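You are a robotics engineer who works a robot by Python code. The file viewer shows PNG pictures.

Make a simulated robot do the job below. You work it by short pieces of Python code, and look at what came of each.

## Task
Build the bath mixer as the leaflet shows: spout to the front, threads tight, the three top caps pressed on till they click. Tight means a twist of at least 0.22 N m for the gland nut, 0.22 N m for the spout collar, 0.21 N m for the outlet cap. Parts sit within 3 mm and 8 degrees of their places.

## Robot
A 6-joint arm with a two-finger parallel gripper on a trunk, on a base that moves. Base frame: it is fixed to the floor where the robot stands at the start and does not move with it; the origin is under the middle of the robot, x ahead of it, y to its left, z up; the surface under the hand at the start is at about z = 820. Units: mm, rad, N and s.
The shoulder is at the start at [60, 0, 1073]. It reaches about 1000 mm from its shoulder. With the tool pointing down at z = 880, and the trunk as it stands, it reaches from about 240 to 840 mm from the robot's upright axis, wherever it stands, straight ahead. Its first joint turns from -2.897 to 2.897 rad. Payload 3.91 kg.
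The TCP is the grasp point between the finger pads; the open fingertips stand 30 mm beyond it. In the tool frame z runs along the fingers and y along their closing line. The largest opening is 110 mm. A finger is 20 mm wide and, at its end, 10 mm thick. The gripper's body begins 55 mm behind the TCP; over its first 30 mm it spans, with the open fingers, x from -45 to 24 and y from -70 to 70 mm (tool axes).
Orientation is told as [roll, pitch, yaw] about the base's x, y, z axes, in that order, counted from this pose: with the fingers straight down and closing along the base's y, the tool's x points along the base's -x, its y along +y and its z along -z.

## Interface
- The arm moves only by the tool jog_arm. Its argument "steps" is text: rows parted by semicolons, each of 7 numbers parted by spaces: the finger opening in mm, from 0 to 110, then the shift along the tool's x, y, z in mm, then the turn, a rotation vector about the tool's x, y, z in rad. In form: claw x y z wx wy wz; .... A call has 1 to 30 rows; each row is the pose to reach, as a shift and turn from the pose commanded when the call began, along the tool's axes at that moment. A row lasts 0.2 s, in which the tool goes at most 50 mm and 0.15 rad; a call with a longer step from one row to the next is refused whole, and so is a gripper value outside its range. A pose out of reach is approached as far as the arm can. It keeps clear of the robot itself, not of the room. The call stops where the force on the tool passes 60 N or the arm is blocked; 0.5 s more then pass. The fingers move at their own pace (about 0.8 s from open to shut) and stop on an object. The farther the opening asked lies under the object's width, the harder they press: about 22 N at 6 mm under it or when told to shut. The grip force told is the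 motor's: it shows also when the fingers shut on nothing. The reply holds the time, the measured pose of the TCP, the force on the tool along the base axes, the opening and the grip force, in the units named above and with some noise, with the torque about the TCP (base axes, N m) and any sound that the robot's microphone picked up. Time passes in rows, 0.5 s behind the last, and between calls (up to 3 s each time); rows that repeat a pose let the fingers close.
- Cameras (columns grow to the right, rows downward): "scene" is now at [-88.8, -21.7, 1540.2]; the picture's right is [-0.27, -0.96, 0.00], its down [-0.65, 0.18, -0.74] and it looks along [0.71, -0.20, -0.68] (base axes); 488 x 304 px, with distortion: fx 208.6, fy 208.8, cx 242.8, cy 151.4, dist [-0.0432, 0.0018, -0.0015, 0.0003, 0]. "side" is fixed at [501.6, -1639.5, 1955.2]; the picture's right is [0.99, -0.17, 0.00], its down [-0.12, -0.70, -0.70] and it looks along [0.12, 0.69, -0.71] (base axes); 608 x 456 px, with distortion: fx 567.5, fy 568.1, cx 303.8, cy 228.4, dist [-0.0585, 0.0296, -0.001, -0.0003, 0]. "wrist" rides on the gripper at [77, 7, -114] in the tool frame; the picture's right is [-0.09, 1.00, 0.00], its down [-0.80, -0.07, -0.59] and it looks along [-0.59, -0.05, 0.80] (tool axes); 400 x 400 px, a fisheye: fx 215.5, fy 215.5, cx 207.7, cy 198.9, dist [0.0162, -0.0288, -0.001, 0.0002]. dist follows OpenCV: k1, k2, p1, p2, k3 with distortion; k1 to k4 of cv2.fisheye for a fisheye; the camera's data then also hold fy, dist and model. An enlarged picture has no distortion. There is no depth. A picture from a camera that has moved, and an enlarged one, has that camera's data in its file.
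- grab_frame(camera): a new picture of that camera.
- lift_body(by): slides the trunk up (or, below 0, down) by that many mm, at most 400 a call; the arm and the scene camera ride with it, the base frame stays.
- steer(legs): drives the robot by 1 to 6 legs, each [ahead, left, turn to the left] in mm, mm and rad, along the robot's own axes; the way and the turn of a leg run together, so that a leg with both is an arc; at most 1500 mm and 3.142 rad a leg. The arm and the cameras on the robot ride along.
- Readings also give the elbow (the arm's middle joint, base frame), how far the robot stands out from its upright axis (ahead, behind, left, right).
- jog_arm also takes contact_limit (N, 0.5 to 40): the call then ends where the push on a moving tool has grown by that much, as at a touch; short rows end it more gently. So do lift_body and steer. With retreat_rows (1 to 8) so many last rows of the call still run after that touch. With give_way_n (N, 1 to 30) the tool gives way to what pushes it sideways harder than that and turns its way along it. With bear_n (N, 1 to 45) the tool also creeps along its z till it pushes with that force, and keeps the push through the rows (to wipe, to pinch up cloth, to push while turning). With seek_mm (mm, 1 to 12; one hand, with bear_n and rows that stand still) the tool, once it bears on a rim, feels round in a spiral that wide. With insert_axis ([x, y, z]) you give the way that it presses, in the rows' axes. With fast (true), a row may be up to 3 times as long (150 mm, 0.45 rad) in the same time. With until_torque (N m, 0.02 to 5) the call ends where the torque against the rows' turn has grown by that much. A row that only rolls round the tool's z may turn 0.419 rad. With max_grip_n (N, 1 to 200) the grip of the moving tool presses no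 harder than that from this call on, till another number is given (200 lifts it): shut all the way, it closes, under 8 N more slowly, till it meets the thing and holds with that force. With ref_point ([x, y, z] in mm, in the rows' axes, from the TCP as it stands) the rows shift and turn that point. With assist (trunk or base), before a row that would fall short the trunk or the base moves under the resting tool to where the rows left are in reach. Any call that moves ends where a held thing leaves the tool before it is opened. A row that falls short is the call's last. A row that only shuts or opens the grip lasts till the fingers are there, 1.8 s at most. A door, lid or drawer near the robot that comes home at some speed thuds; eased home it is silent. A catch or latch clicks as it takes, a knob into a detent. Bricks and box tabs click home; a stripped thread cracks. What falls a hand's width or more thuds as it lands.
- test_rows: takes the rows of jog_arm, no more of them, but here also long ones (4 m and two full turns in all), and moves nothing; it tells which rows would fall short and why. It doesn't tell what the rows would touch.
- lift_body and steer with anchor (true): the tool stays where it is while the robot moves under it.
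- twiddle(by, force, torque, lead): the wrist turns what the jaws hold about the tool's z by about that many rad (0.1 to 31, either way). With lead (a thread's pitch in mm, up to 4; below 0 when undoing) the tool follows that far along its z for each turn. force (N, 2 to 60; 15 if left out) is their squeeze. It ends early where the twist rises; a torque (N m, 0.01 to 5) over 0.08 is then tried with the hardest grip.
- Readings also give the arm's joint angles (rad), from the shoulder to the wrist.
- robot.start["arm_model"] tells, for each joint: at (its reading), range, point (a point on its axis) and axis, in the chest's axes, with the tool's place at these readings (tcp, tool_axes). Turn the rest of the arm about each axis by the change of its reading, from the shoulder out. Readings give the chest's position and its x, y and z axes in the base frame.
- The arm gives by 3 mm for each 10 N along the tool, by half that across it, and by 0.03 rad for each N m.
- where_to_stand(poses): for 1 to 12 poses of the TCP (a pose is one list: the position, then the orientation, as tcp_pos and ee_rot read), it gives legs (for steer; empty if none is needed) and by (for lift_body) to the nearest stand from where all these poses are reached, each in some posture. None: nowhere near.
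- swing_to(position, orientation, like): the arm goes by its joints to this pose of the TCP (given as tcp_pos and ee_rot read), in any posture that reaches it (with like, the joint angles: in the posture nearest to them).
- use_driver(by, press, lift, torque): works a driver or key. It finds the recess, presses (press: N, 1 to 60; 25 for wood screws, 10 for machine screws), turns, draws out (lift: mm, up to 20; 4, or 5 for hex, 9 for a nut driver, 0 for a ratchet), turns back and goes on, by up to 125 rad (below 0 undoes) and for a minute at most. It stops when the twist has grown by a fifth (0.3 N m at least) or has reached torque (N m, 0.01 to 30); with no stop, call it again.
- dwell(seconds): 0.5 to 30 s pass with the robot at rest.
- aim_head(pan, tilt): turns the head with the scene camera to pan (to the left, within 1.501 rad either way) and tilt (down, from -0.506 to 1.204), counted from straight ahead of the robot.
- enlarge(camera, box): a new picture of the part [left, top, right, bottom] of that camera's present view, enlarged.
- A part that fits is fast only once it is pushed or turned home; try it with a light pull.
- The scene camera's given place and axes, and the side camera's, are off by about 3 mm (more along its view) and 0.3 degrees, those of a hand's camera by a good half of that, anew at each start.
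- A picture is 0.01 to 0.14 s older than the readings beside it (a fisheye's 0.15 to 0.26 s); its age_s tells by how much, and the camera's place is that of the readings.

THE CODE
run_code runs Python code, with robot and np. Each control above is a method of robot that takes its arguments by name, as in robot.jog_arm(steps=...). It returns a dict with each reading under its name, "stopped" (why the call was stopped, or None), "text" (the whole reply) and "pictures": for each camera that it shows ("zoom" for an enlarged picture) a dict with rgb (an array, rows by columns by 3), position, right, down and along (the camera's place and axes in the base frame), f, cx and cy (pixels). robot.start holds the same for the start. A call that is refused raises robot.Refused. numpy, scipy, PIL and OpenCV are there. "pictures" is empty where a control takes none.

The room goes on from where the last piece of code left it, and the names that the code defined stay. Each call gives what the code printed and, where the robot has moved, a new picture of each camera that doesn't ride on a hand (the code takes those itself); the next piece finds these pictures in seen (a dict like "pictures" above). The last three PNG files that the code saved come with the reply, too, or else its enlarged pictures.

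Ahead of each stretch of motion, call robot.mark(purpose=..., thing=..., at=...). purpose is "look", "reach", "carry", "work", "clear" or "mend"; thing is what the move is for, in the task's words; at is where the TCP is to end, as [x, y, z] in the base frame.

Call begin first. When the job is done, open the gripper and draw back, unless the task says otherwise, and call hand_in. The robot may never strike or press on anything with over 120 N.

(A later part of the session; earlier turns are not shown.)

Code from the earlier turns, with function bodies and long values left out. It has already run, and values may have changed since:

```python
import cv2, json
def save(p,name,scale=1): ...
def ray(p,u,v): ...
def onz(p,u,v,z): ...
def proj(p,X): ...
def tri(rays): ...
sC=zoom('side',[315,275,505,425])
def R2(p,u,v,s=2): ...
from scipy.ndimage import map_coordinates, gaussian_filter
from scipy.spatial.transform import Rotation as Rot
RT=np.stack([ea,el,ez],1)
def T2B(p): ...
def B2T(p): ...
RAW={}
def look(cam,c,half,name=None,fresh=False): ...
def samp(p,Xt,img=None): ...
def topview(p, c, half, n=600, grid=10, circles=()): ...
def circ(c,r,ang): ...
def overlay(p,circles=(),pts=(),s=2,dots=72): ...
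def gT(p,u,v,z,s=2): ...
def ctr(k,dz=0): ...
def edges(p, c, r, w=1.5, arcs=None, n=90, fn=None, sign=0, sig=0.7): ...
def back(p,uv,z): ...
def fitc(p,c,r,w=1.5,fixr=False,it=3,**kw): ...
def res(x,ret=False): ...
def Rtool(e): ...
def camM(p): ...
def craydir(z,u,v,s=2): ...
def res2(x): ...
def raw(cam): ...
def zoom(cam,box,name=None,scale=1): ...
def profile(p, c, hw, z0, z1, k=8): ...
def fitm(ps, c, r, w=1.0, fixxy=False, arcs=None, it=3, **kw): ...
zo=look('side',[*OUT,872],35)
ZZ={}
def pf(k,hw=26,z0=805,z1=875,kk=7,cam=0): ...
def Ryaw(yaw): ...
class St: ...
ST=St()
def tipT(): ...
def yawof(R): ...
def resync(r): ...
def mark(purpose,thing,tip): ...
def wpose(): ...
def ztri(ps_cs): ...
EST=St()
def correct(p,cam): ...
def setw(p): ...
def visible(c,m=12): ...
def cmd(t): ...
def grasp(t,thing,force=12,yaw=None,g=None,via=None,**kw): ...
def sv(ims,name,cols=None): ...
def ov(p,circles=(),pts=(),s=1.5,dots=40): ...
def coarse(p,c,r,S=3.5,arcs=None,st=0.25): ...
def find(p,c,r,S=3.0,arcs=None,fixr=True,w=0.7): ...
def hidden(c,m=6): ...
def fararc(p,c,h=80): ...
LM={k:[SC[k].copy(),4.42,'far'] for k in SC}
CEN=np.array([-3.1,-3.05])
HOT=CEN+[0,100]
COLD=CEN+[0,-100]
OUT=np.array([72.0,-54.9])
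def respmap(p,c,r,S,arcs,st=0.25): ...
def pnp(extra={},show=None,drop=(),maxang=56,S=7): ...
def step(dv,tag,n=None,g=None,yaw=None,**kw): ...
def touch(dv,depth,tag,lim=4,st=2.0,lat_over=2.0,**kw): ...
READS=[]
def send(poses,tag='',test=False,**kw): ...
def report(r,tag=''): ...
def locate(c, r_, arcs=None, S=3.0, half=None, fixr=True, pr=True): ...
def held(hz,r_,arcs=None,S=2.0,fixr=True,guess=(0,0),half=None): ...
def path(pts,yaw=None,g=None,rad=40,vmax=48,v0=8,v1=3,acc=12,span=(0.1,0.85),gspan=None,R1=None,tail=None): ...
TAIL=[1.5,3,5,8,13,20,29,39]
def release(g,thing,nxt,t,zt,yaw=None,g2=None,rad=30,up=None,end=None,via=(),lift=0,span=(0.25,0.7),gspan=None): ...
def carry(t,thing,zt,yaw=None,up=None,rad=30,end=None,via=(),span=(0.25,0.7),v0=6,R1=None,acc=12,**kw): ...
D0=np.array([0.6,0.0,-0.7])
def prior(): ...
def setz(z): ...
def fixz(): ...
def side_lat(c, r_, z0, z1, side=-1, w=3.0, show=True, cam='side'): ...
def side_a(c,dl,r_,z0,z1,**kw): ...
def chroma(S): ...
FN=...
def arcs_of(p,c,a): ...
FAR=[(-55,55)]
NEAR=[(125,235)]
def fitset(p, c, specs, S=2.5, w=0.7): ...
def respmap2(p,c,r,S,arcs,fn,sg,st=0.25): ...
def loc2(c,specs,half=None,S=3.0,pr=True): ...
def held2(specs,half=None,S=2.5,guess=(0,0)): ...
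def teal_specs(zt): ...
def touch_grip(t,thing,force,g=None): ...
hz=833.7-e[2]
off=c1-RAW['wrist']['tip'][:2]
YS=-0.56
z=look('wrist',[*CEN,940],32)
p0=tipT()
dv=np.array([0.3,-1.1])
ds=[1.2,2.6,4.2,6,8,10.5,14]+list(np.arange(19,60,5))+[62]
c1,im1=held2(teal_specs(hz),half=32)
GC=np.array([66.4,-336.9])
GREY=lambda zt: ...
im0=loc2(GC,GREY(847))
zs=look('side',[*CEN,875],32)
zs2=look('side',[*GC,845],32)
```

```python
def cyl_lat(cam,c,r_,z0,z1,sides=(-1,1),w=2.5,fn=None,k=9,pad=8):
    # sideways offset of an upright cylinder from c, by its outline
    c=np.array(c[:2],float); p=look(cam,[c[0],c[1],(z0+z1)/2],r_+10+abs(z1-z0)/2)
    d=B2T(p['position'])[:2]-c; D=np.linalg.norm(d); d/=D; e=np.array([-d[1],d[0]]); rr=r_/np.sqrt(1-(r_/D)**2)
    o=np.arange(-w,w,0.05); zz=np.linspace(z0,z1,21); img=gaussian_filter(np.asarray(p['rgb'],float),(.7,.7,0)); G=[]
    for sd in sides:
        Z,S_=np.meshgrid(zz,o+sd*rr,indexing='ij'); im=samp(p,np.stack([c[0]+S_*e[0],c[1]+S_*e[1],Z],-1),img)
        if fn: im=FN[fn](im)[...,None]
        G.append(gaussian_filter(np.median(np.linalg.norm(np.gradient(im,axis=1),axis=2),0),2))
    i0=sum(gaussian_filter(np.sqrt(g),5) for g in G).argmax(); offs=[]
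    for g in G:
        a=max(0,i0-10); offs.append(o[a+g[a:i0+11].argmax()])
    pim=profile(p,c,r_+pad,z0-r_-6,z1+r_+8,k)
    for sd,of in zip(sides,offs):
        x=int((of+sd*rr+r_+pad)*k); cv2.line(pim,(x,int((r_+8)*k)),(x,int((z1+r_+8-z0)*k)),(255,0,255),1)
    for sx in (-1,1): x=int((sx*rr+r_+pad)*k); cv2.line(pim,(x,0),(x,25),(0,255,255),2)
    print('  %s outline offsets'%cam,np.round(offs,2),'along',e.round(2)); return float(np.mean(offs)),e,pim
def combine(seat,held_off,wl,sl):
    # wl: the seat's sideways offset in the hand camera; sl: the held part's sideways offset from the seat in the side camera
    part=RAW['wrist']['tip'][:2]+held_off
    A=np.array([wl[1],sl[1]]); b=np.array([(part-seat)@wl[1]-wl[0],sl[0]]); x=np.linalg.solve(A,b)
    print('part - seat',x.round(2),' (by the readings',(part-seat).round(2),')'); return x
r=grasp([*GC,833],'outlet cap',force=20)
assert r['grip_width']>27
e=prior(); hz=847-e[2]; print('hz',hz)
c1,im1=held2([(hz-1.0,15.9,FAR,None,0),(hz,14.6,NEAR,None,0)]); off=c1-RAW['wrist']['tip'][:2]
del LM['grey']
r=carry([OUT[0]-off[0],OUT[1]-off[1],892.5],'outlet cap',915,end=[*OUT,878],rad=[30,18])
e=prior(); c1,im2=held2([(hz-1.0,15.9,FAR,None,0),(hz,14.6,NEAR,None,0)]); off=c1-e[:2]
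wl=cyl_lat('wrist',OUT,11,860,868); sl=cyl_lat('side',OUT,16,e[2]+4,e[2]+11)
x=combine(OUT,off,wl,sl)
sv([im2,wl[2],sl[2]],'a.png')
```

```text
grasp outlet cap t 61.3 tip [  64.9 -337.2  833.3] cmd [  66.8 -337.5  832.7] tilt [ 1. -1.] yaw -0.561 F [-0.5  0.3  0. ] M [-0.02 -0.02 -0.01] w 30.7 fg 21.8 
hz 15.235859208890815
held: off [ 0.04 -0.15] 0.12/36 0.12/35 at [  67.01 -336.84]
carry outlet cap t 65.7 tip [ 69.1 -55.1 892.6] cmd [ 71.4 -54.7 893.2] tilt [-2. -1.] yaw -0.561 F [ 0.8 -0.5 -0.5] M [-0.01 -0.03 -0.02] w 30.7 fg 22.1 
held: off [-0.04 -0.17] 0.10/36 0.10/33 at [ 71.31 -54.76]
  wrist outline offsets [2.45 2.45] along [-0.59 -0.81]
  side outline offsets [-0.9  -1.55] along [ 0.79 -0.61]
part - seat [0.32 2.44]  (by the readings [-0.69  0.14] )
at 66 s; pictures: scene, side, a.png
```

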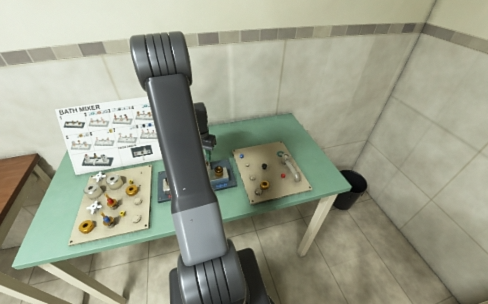

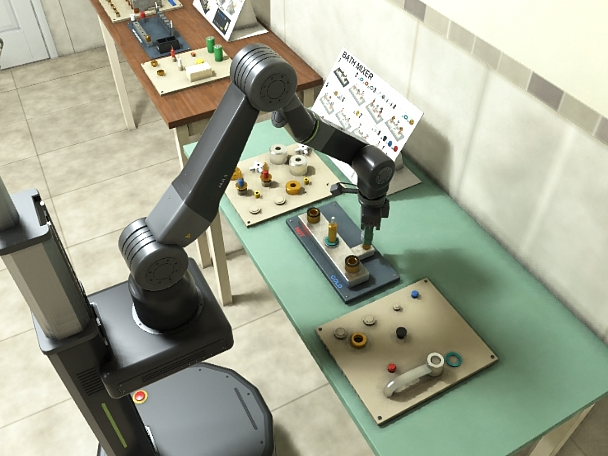

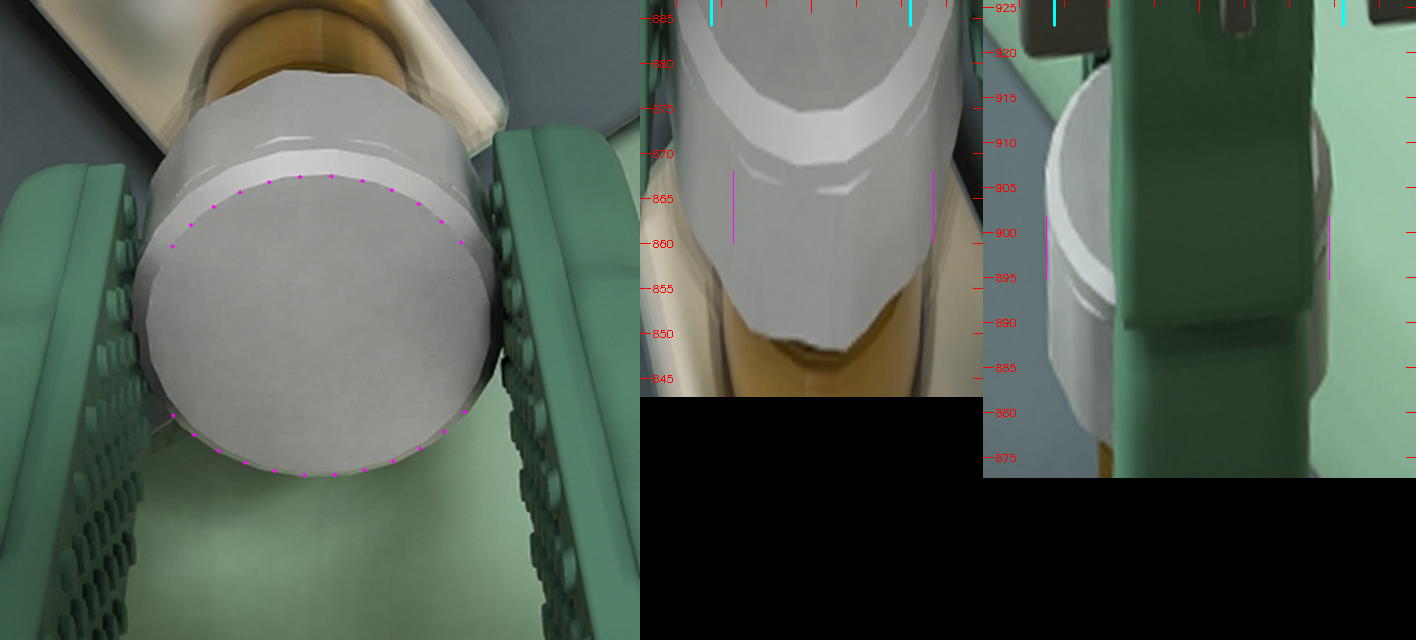

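```python
def seat_lat(c,specs,half=None,S=3):
    z=look('wrist',[c[0],c[1],np.mean([s[0] for s in specs])],half or max(s[1] for s in specs)+11); c1,info,im=fitset(z,c,specs,S)
    d=B2T(z['position'])[:2]-np.array(c[:2]); d/=np.linalg.norm(d); e=np.array([-d[1],d[0]])
    print('  seat seen at',(c1-c[:2]).round(2),info,'lateral %.2f'%((c1-c[:2])@e)); return float((c1-c[:2])@e),e,im
wl=seat_lat(OUT,[(857.2,11.05,[(110,250)],'lum',-1)])
x=combine(OUT,off,wl,sl)
w2=cyl_lat('wrist',CEN,11.05,885,915)
sv([wl[2],w2[2]],'a.png')
tip=pnp(show='b.png')
```

```text
seat seen at [-0.18 -1.27] -0.00/46 lateral 1.13
part - seat [-0.48  1.39]  (by the readings [-0.69  0.14] )
  wrist outline offsets [-0.75 -0.7 ] along [0.41 0.91]
pnp F_fr(-0.0 -0.0) 
   shift [ 1.41  0.42 -0.47] sd [0.37 0.81 1.1 ] true tip [ 72.77 -54.17 890.31] d [ 1.41  0.57 -2.89]
at 66 s; pictures: a.png, b.png
```

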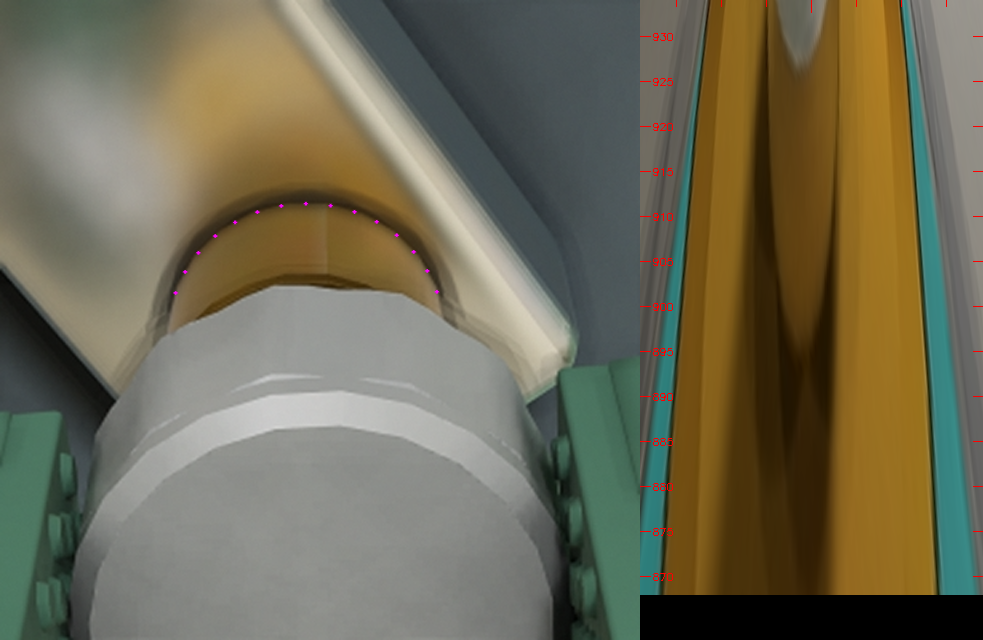

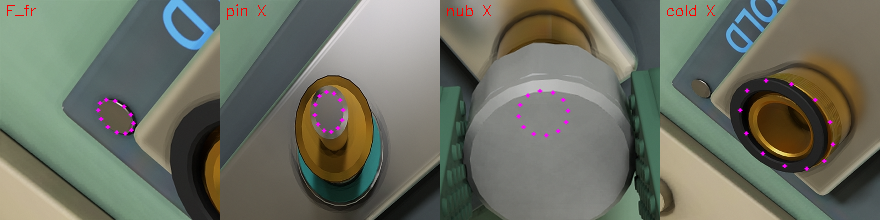

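```python
def lower(dv,ds,tag,lim=5,over=2.0,**kw):
    p0=tipT(); dv=np.array(dv,float)
    return send([(p0+[*(dv*min(1,d/over)),-d],ST.R,ST.g) for d in ds],tag,contact_limit=lim,**kw)
r=lower(-x*0.95,[0.8,1.8,3,4.5,6,7.5,9,10.5,12,13.5,15,16.5,18,19.5],'set cap on',lim=5,over=1.5)
e=prior()
wl=seat_lat(OUT,[(857.2,11.05,[(130,230)],'lum',-1)]);sl=cyl_lat('side',OUT,16,e[2]+4,e[2]+11)
x=combine(OUT,off,wl,sl)
sv([wl[2],sl[2],ov(look('side',[*OUT,880],30),s=1)],'a.png')
```

```text
set cap on t 68.2 tip [ 71.2 -56.8 881. ] cmd [ 71.8 -56.1 880. ] tilt [-2. -1.] yaw -0.559 F [ 0.3 -0.  -0.1] M [-0.05 -0.03 -0.01] w 31.0 fg 21.6 | STOP: stopped in row 10: the force on the tool changed by as much as was ask
  seat seen at [ 0.69 -0.8 ] 0.00/33 lateral 0.24
  side outline offsets [ 0.15 -0.45] along [ 0.79 -0.61]
part - seat [-0.24 -0.07]  (by the readings [ 1.17 -1.4 ] )
at 68 s; pictures: scene, side, a.png
```

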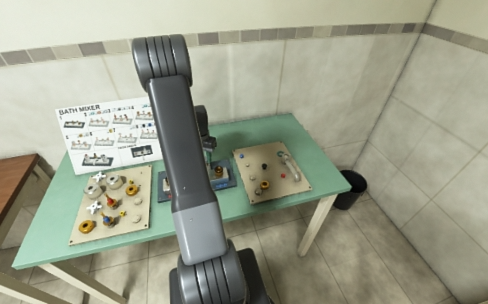

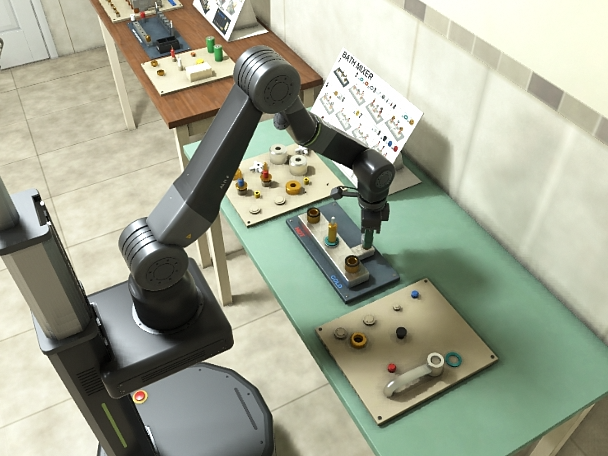

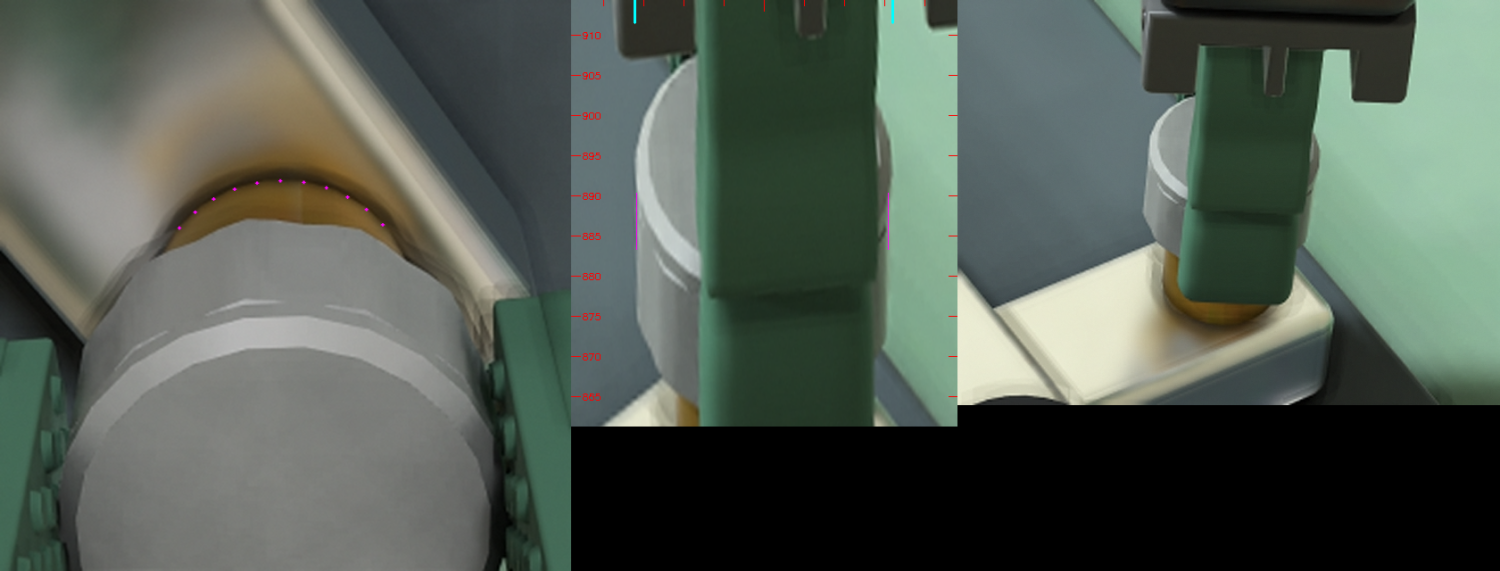

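```python
mark('work','outlet cap',[*OUT,874])
r=robot.twiddle(by=14,force=20,torque=0.3,lead=2.0); READS.append(('tw',r)); resync(r); ST.g=r['grip_width']; report(r,'twiddle'); print(r['text'])
e=prior()
sv([ov(look('wrist',[*OUT,885],32),s=1.5),ov(look('side',[*OUT,880],30,fresh=True),s=1.3)],'a.png')
```

```text
twiddle t 115.0 tip [ 70.3 -56.2 879. ] cmd [ 70.3 -56.2 879. ] tilt [-10.  -7.] yaw -2.000 F [0.  0.  0.4] M [-0.01  0.    0.  ] w 47.8 fg 0.1 
   > mean force: [0.08, -0.18, -0.11]
   > fingers rolled: 13.998
   > strokes: 6
t: 115.0
tcp_pos: [835.8, -666.3, 909.0]
ee_rot: [0.01, -0.006, -1.678]
wrist_force: [0.0, 0.0, 0.4]
mean force: [0.08, -0.18, -0.11]
moment: [-0.01, 0.0, 0.0]
grip_width: 47.8
finger_force: 0.1
joint angles: [-0.049, 0.85, 0.0, 1.463, -0.014, 0.824, 2.066]
elbow: [593.7, -689.9, 1395.1]
trunk travel left (down, up): [-488.0, 52.0]
robot x, y, heading: [265.3, -821.4, 0.328]
stands out: [649.0, 280.0, 280.0, 280.0]
chest position: [268.2, -816.0, 1072.8]
chest axes: [[0.9467, 0.3221, -0.0015], [-0.3221, 0.9467, 0.0], [0.0014, 0.0005, 1.0]]
head pan, tilt: [-0.274, 0.744]
fingers rolled: 13.998
strokes: 6
at 115 s; pictures: scene, side, a.png
```

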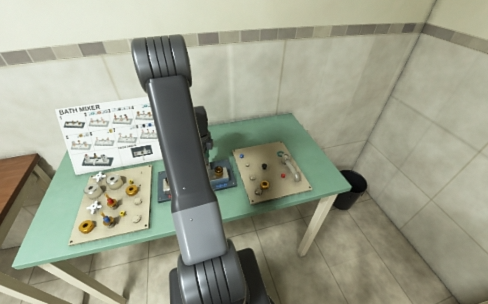

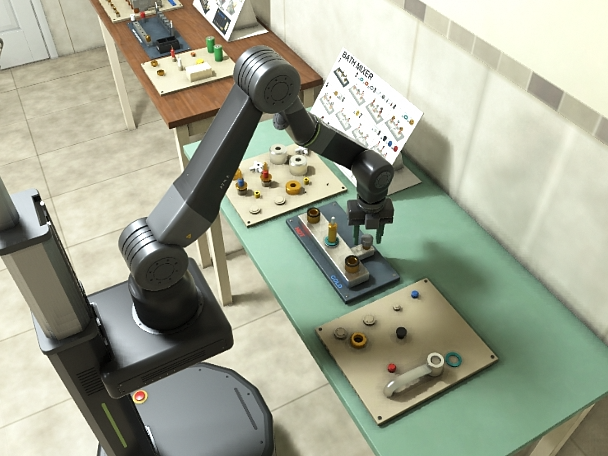

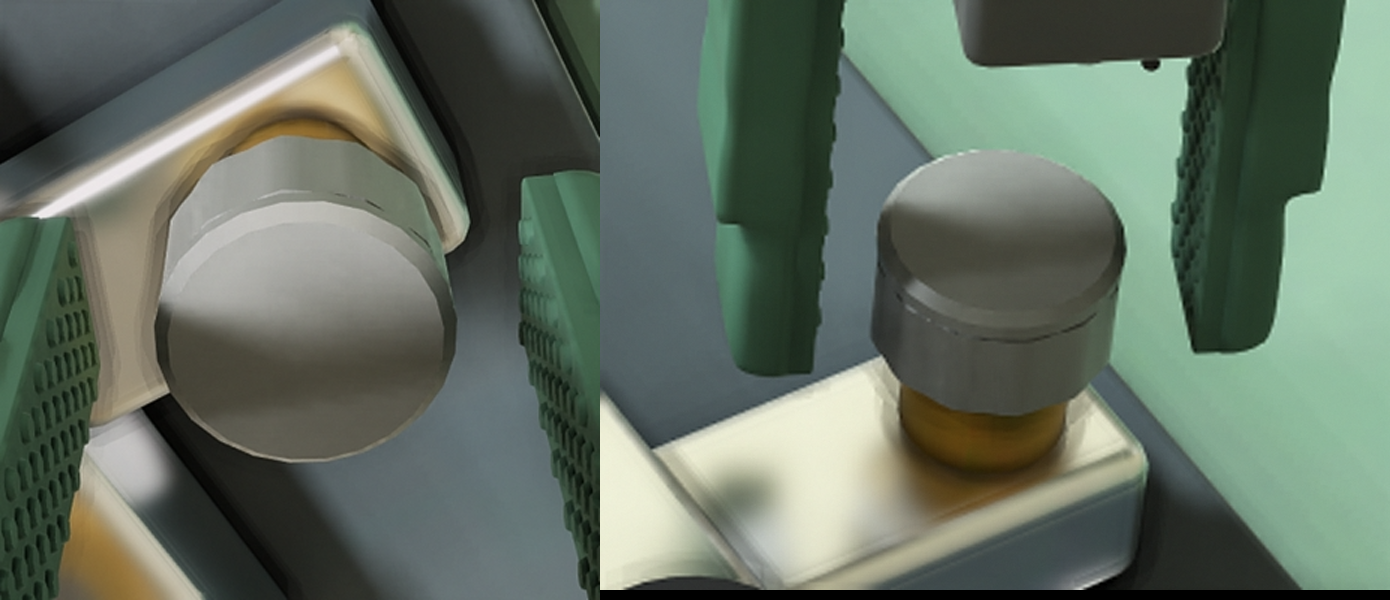

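```python
zs=look('side',[*OUT,880],30)
c_,r_,e_=fitm([zs],[*OUT,890],15.9,w=2.5,fixxy=True,arcs=[fararc(zs,OUT,70)]);print(c_,r_,e_)
sv([profile(zs,OUT,22,840,912,10),profile(zo,OUT,22,840,912,10),profile(ZZ['grey'][0],GC,22,800,872,10)],'a.png')
```

```text
[ 72.    -54.9   890.922] 15.788414662278608 0.07177194853949587
at 115 s; pictures: a.png
```

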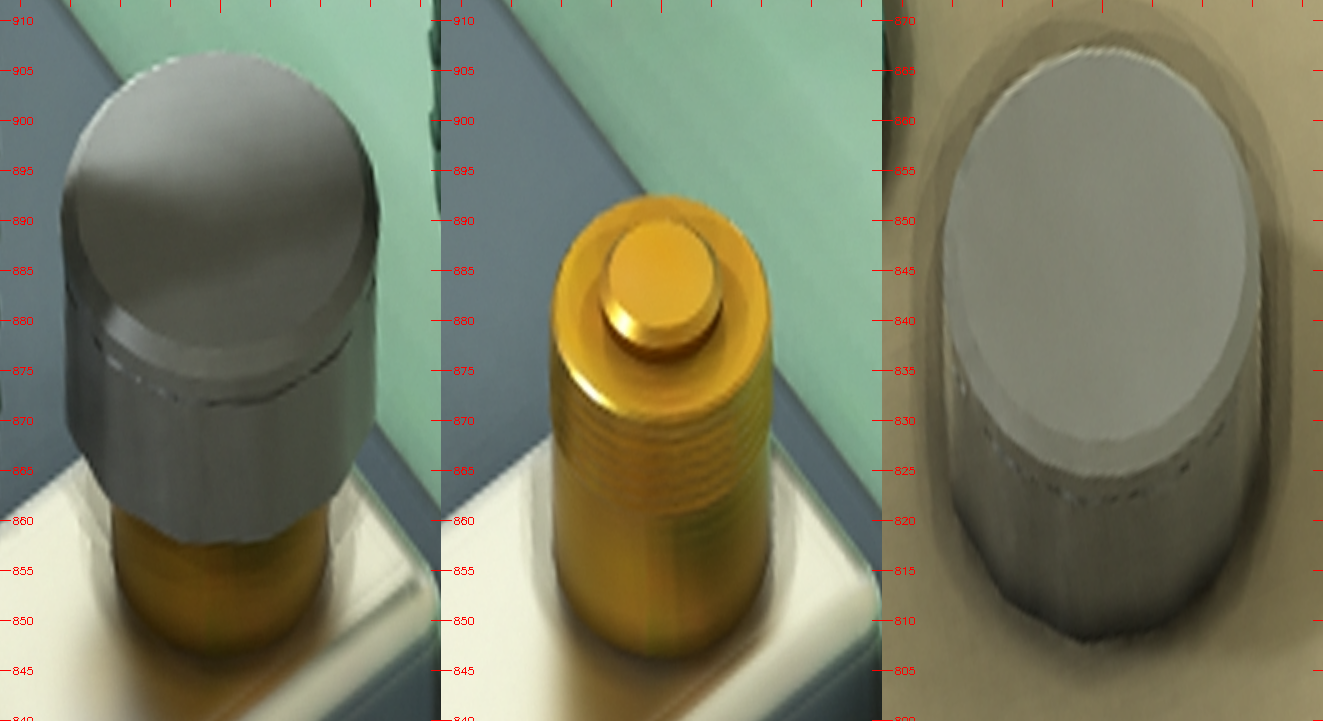

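```python
import datetime; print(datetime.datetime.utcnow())
def tw(by,lead=1.5,force=20,torque=0.3):
    r=robot.twiddle(by=by,force=force,torque=torque,lead=lead); READS.append(('tw',r)); resync(r); ST.g=r['grip_width']; report(r,'twiddle'); return r
r=tw(16)
print(r['stopped'])
zs=look('side',[*OUT,880],30,fresh=True)
c_,r_,e_=fitm([zs],[*OUT,889],15.9,w=2.5,fixxy=True,arcs=[fararc(zs,OUT,70)]);print(c_,r_,e_)
sv([profile(zs,OUT,22,840,912,10)],'a.png');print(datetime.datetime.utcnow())
```

```text
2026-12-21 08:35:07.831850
twiddle t 166.3 tip [ 70.6 -56.5 876.4] cmd [ 70.6 -56.5 876.4] tilt [-16. -13.] yaw 0.215 F [-0.9 -0.3  0.3] M [-0.   -0.01  0.  ] w 47.9 fg 0.0 | STOP: the twist at the wrist rose to the torque asked for
   > mean force: [-0.13, -0.2, -0.25]
   > fingers rolled: 11.31
   > strokes: 6
   > stopped: the twist at the wrist rose to the torque asked for
the twist at the wrist rose to the torque asked for
[ 72.    -54.9   886.868] 16.9121838652505 0.20161663978566224
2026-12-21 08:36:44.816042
at 166 s; pictures: scene, side, a.png
```

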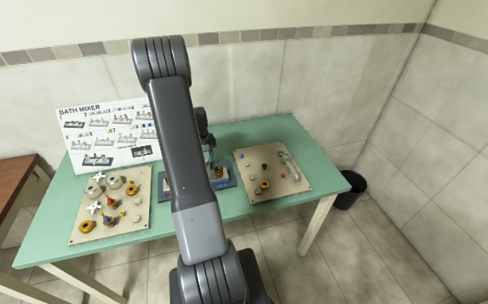

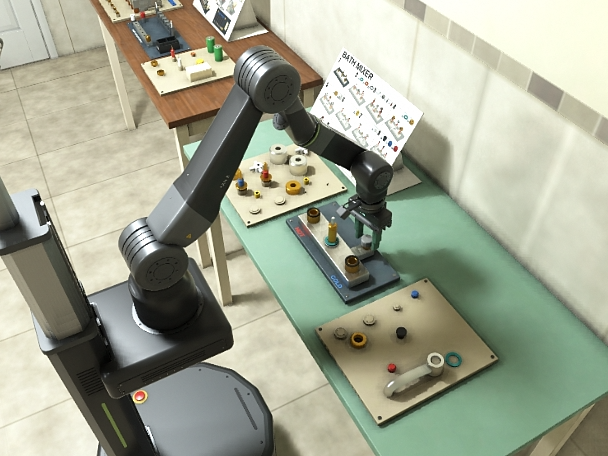

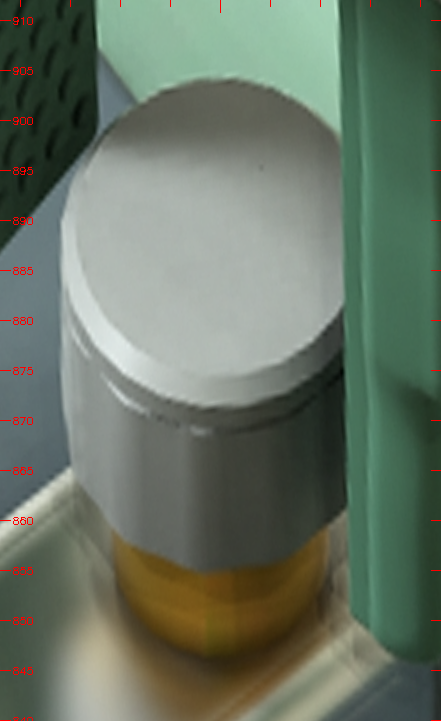

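```python
M_OFF=np.array([-1.6,-0.3,1.1])   # usual reading minus commanded fingertip
def blend(r,gp=0.4,gr=0.4):
    Rm=Rtool(r['ee_rot']); tm=B2T(np.array(r['tcp_pos'])+Rm@[0,0,30])-M_OFF; t=tipT(); t=t+gp*(tm-t)
    ST.R=Rot.from_rotvec(gr*Rot.from_matrix(Rm@ST.R.T).as_rotvec()).as_matrix()@ST.R; ST.p=T2B(t)-ST.R@[0,0,30]
def resync(r):
    ST.R=Rtool(r['ee_rot']); ST.p=np.array(r['tcp_pos'],float)-RT@M_OFF
def goto(thing,nxt,t,zt,yaw=None,g2=None,rad=30,up=None,end=None,via=(),span=(0.25,0.7),gspan=None):
    p0=tipT(); EST.d=D0.copy(); t=cmd(t); mark('reach',nxt,t if end is None else end)
    P=path([[p0[0],p0[1],zt if up is None else up],*via,[t[0],t[1],zt],t],yaw=yaw,rad=rad,g=g2,tail=TAIL,span=span,gspan=gspan)
    return send(P,'to '+nxt)
resync(ST.r)
for k in ('nub','cold'): LM.pop(k,None)
SP=np.array([15.6,-423.0])
r=goto('outlet cap','spout',[*SP,881],925,yaw=0,g2=50,end=[*SP,836]); blend(r,0.6,0.6)
SPS=lambda zt:[(zt,11.85,None,None,0),(zt-0.3,18.4,FAR,None,0)]
im0=loc2(SP,SPS(870.9))
zw=look('wrist',[SP[0]-55,SP[1],855],85); 
sv([im0,topview(zw,[SP[0]-50,SP[1],856],80,n=640),ov(look('side',[SP[0]-50,SP[1],850],80),s=1)],'a.png',2)
```

```text
to spout t 170.5 tip [  12.4 -422.6  882.5] cmd [  15.  -423.   881.7] tilt [1. 3.] yaw 0.003 F [ 0.3 -0.3  0.7] M [ 0.    0.01 -0.01] w 49.7 fg 0.1 
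loc: off [1.42 0.78] 0.08/110 0.55/14 true tip [  13.23 -422.86  880.88]
at 171 s; pictures: scene, side, a.png
```

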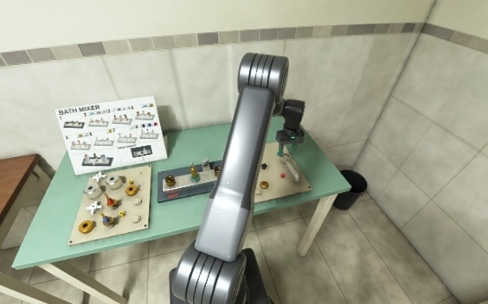

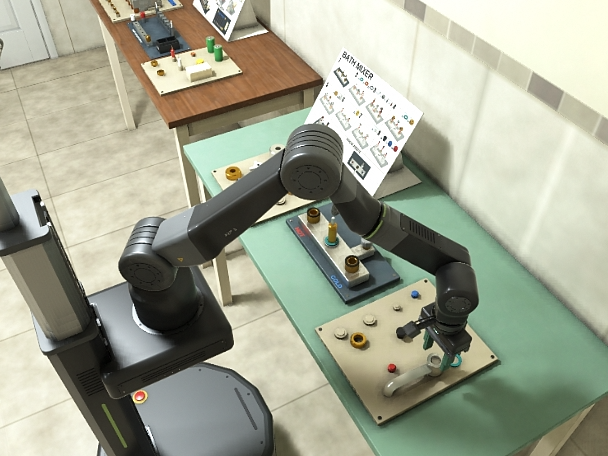

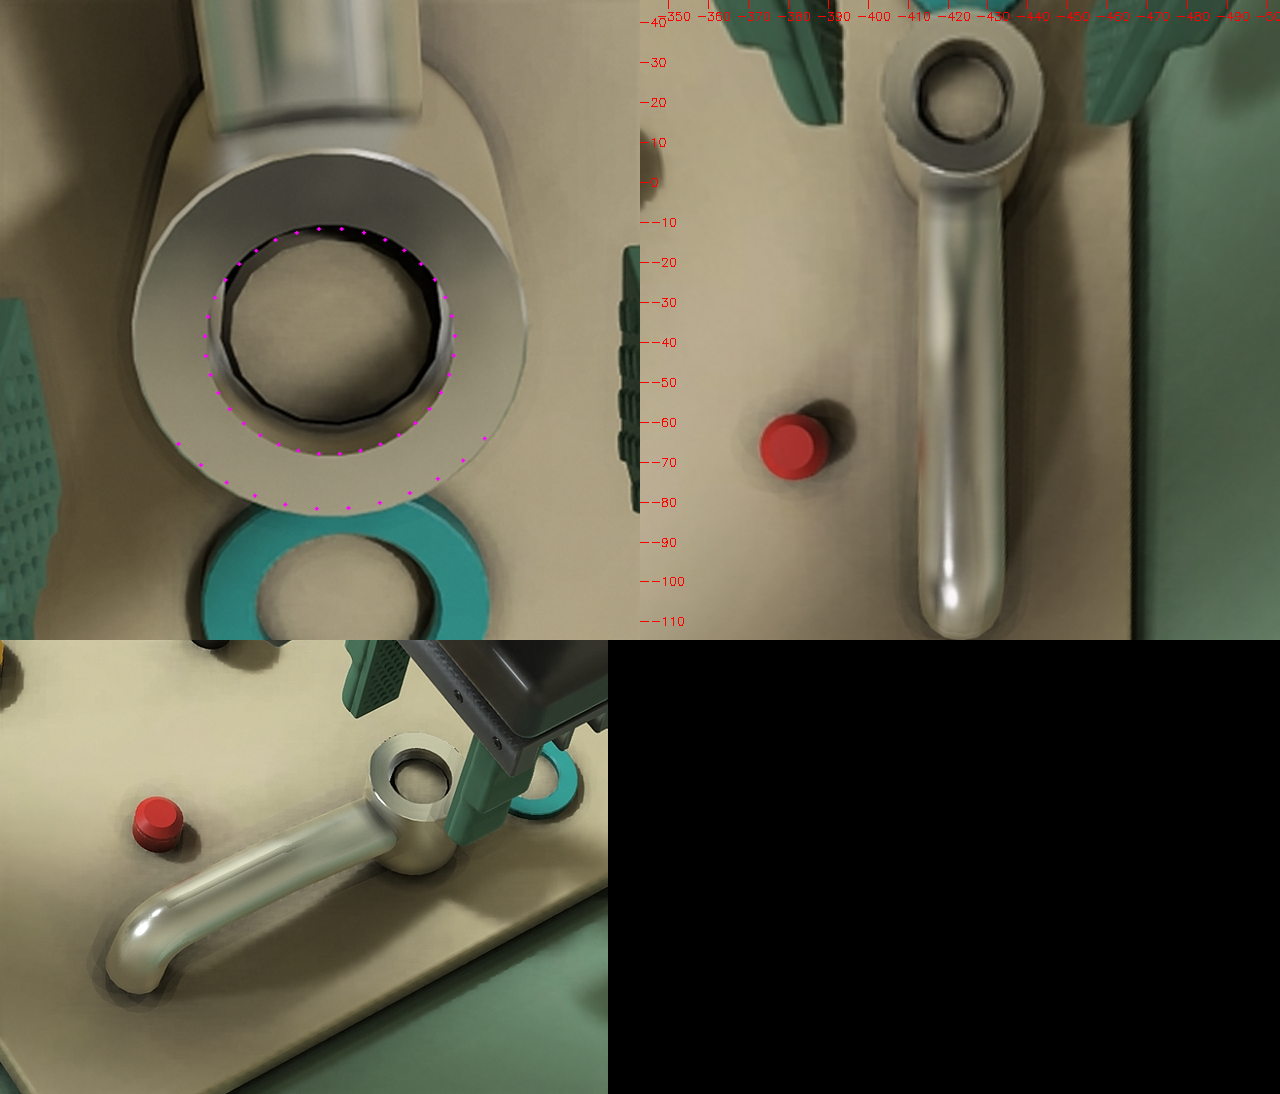

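```python
SPS=lambda zt:[(zt,11.9,None,None,0),(zt-0.3,18.95,[(-60,60),(140,220)],None,0)]
im0=loc2(SP,SPS(870.9))
r=grasp([*SP,836],'spout',force=35,via=cmd([*SP,868]))
assert r['grip_width']>30
e=prior(); hz=870.9-e[2]; print('hz',hz)
c1,im1=held2(SPS(hz)); off=c1-e[:2]
del LM['spout']
EST.d=D0.copy(); t=cmd([CEN[0]-off[0],CEN[1]-off[1],936+41-hz]); p0=tipT(); mark('carry','spout',[*CEN,879])
P=[(p0+[0,0,d],ST.R,0) for d in (3,9,18,30,45)]
sp,sR=ST.p.copy(),ST.R.copy(); ST.p=T2B(P[-1][0])-ST.R@[0,0,30]
P+=path([[p0[0],p0[1],960],[t[0],-130,992],[t[0],t[1],992],t],yaw=0,rad=[55,60,20],v0=20,acc=8,tail=TAIL); ST.p=sp
print(len(P))
r=send(P,'carry spout'); blend(r)
e=prior(); c1,im2=held2(SPS(hz)); off=c1-e[:2]
sv([im1,im2,ov(look('wrist',[*CEN,900],70),[([*CEN,872.8],18.6),([*CEN,955.6],3)],s=1.6),ov(look('side',[*CEN,945],50),[([*c1,e[2]+hz],19),([*c1,e[2]+hz-41],19),([*CEN,929],11)],s=1.4)],'a.png',2)
```

```text
loc: off [1.45 0.76] -0.02/111 -0.07/62 true tip [  13.2  -422.85  880.88]
grasp spout t 173.0 tip [  14.3 -422.5  839.1] cmd [  16.8 -422.8  836.6] tilt [0. 1.] yaw -0.003 F [-0.8 -1.4  0. ] M [-0.06 -0.01 -0.03] w 36.6 fg 21.2 
hz 33.75183283446074
held: off [ 0.51 -0.05] -0.09/112 -0.05/53 at [  16.93 -422.17]
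23
carry spout t 178.5 tip [ -4.   -3.2 945.3] cmd [ -4.2  -3.  943.9] tilt [-0. -1.] yaw -0.003 F [ 0.9 -0.  -1.5] M [-0.01 -0.05  0.01] w 36.6 fg 21.3 
held: off [ 0.3  -0.16] 0.00/112 -0.16/66 at [-1.32 -2.94]
at 179 s; pictures: scene, side, a.png
```

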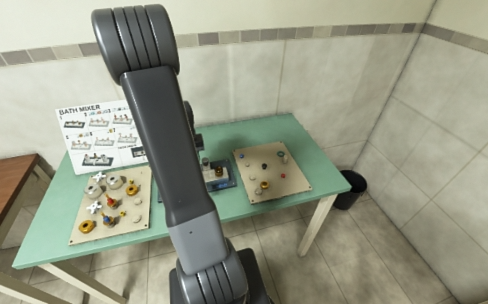

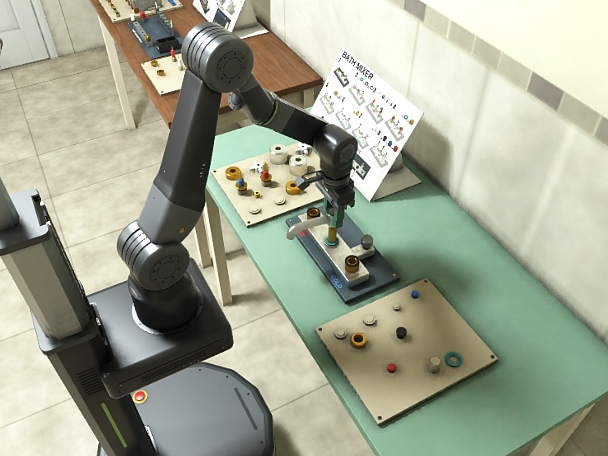

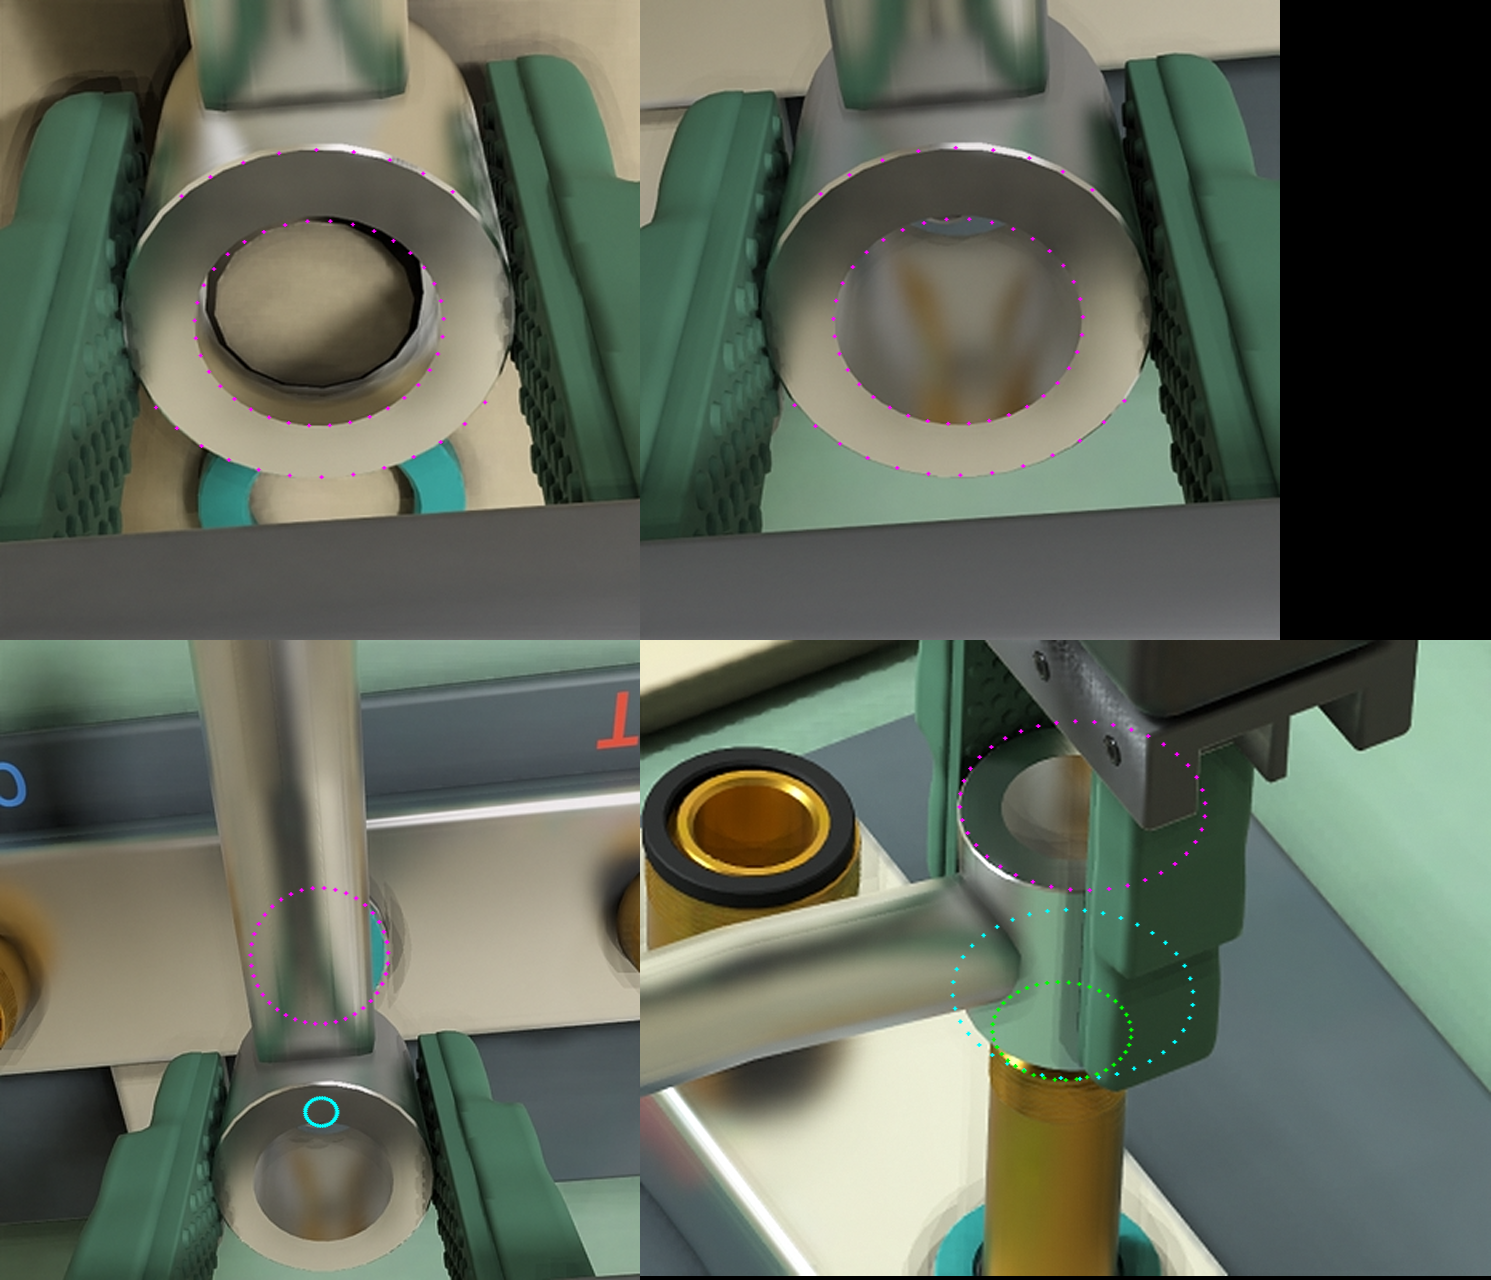

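```python
ctr_,r_,e_,q=find(look('side',[*HOT,891],30),[*HOT,890.9],18.05,1.5,arcs=[(0,130)]);print(ctr_);LM['ohot']=[ctr_,18.05,'far']
LM['lhot']=[np.r_[HOT,890.5],11.4,'all'];LM['lcold']=[np.r_[COLD,890.5],11.4,'all']
tip=pnp(show='b.png',drop=('pin',))
c1,im2=held2(SPS(hz)); off=c1-tip[:2]
def plane_l(p,l0,a0,a1,z0,z1,k=6):
    Z,A=np.meshgrid(np.arange(z1,z0,-1/k),np.arange(a0,a1,1/k),indexing='ij')
    im=samp(p,np.stack([A,0*A+l0,Z],-1)).clip(0,255).astype(np.uint8).copy()
    for y in range(0,im.shape[0],10*k): cv2.line(im,(0,y),(im.shape[1],y),(255,0,0),1)
    for x in range(0,im.shape[1],10*k): cv2.line(im,(x,0),(x,im.shape[0]),(255,0,0),1)
    return im
zt=tip[2]+hz
zs=look('side',[c1[0]-55,c1[1],zt-20],85)
old=correct(dict(sC),'side')
sv([plane_l(old,SP[1],SP[0]-140,SP[0]+30,870.9-70,870.9+30),plane_l(zs,c1[1],c1[0]-140,c1[0]+30,zt-70,zt+30)],'a.png',1)
```

```text
[ -3.725  97.597 890.9  ]
pnp F_fl(-0.2 -0.0) F_bl(0.1 -0.0) F_fr(-0.6 0.2) F_br(-0.6 -0.1) nut1(0.3 0.6) bluecap(-0.6 0.1) ohot(0.1 -0.1) lhot(0.2 0.0) lcold(-0.1 -0.3) 
   shift [ 0.83  0.43 -1.3 ] sd [0.17 0.1  0.16] true tip [ -0.79  -2.35 942.33] d [ 2.69  0.61 -1.72]
held: off [ 0.31 -0.15] 0.00/111 -0.16/66 at [-0.49 -2.5 ]
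at 179 s; pictures: b.png, a.png
```

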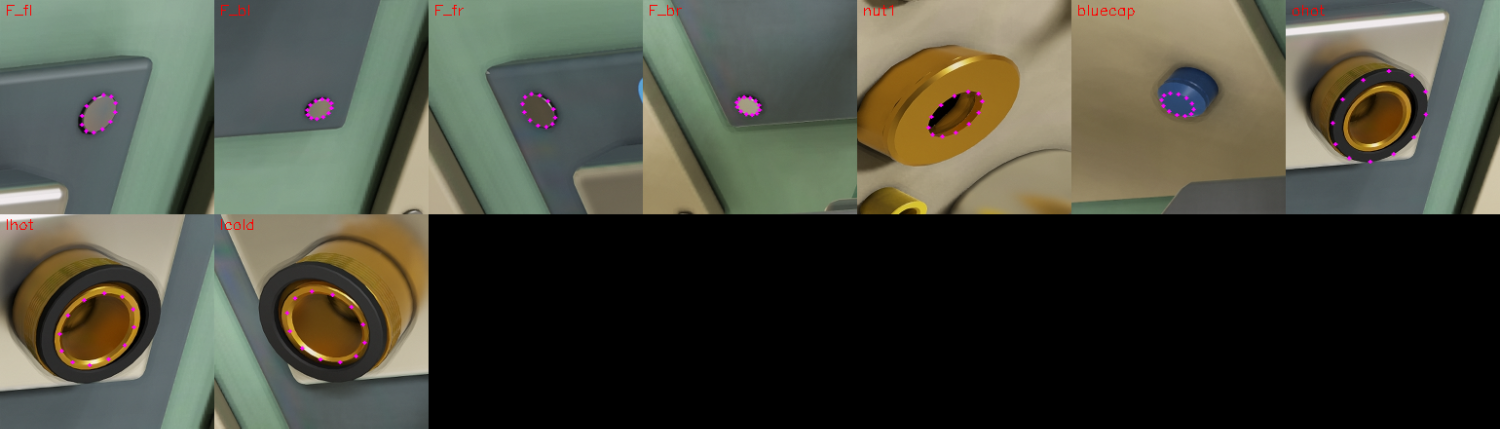

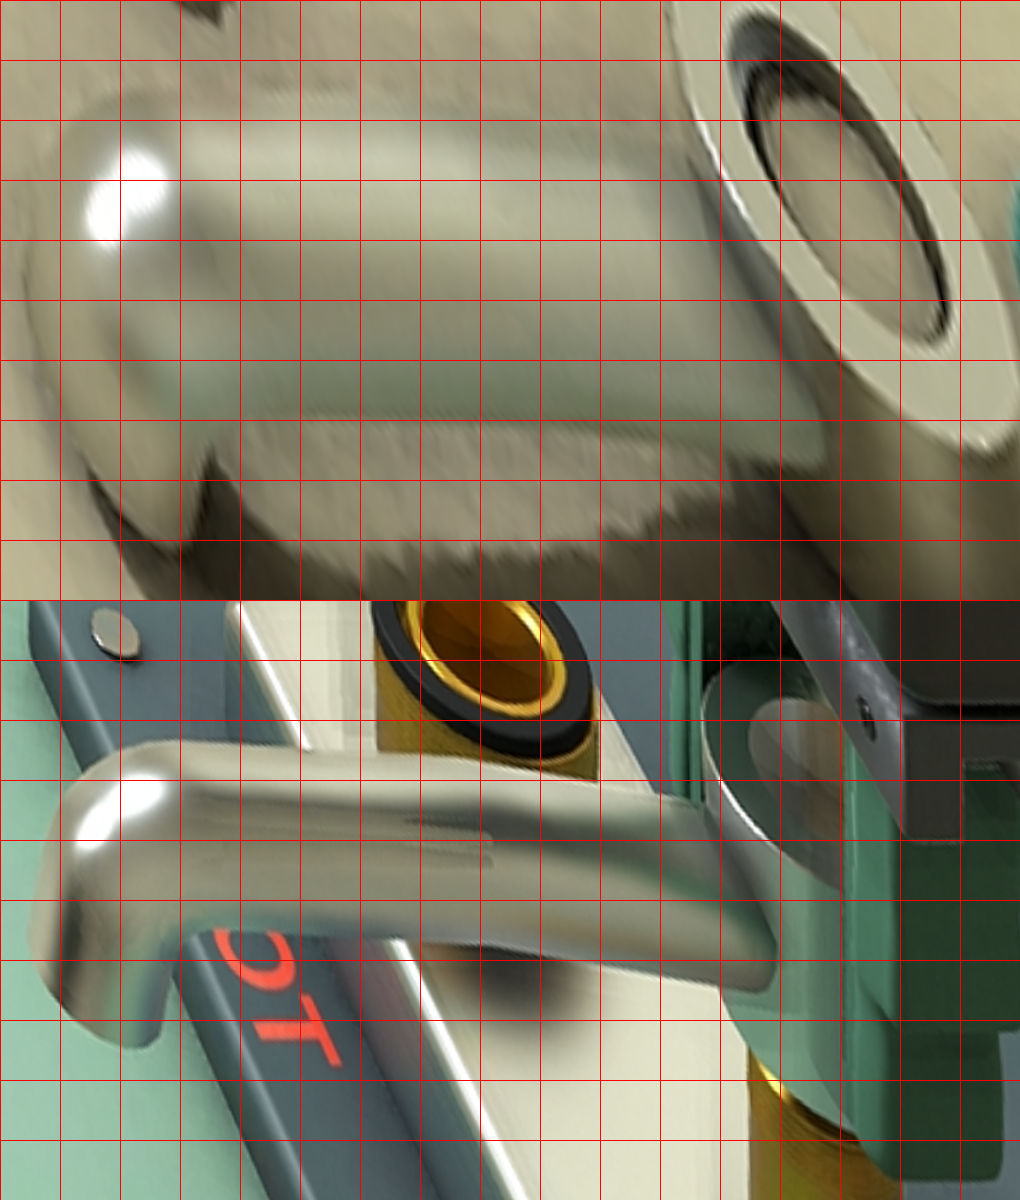

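```python
ds=[0.8,1.8,3,4.5,6.5,9,12,16]+list(np.arange(21,58,5))+[59,61,62.5,64,65.5,67,68.5]
r=lower([-2.1,-0.4],ds,'slide spout',lim=6,over=1.8)
e=prior(); c1,im2=held2(SPS(hz)); print('hub top',e[2]+hz)
sv([im2,ov(look('side',[*CEN,895],50),[([*CEN,913.9],19),([*CEN,872.9],19)],s=1.4)],'a.png',2)
```

```text
slide spout t 182.1 tip [ -5.1  -4.  903.2] cmd [ -5.6  -3.4 900.5] tilt [-2. -1.] yaw -0.003 F [ 0.8 -2.5 -1.6] M [ 0.02 -0.04 -0.02] w 36.6 fg 22.1 | STOP: stopped in row 15: the force on the tool changed by as much as was ask
held: off [ 0.39 -0.08] -0.02/101 -0.14/57 at [-2.63 -3.45]
hub top 935.1051953765917
at 182 s; pictures: scene, side, a.png
```

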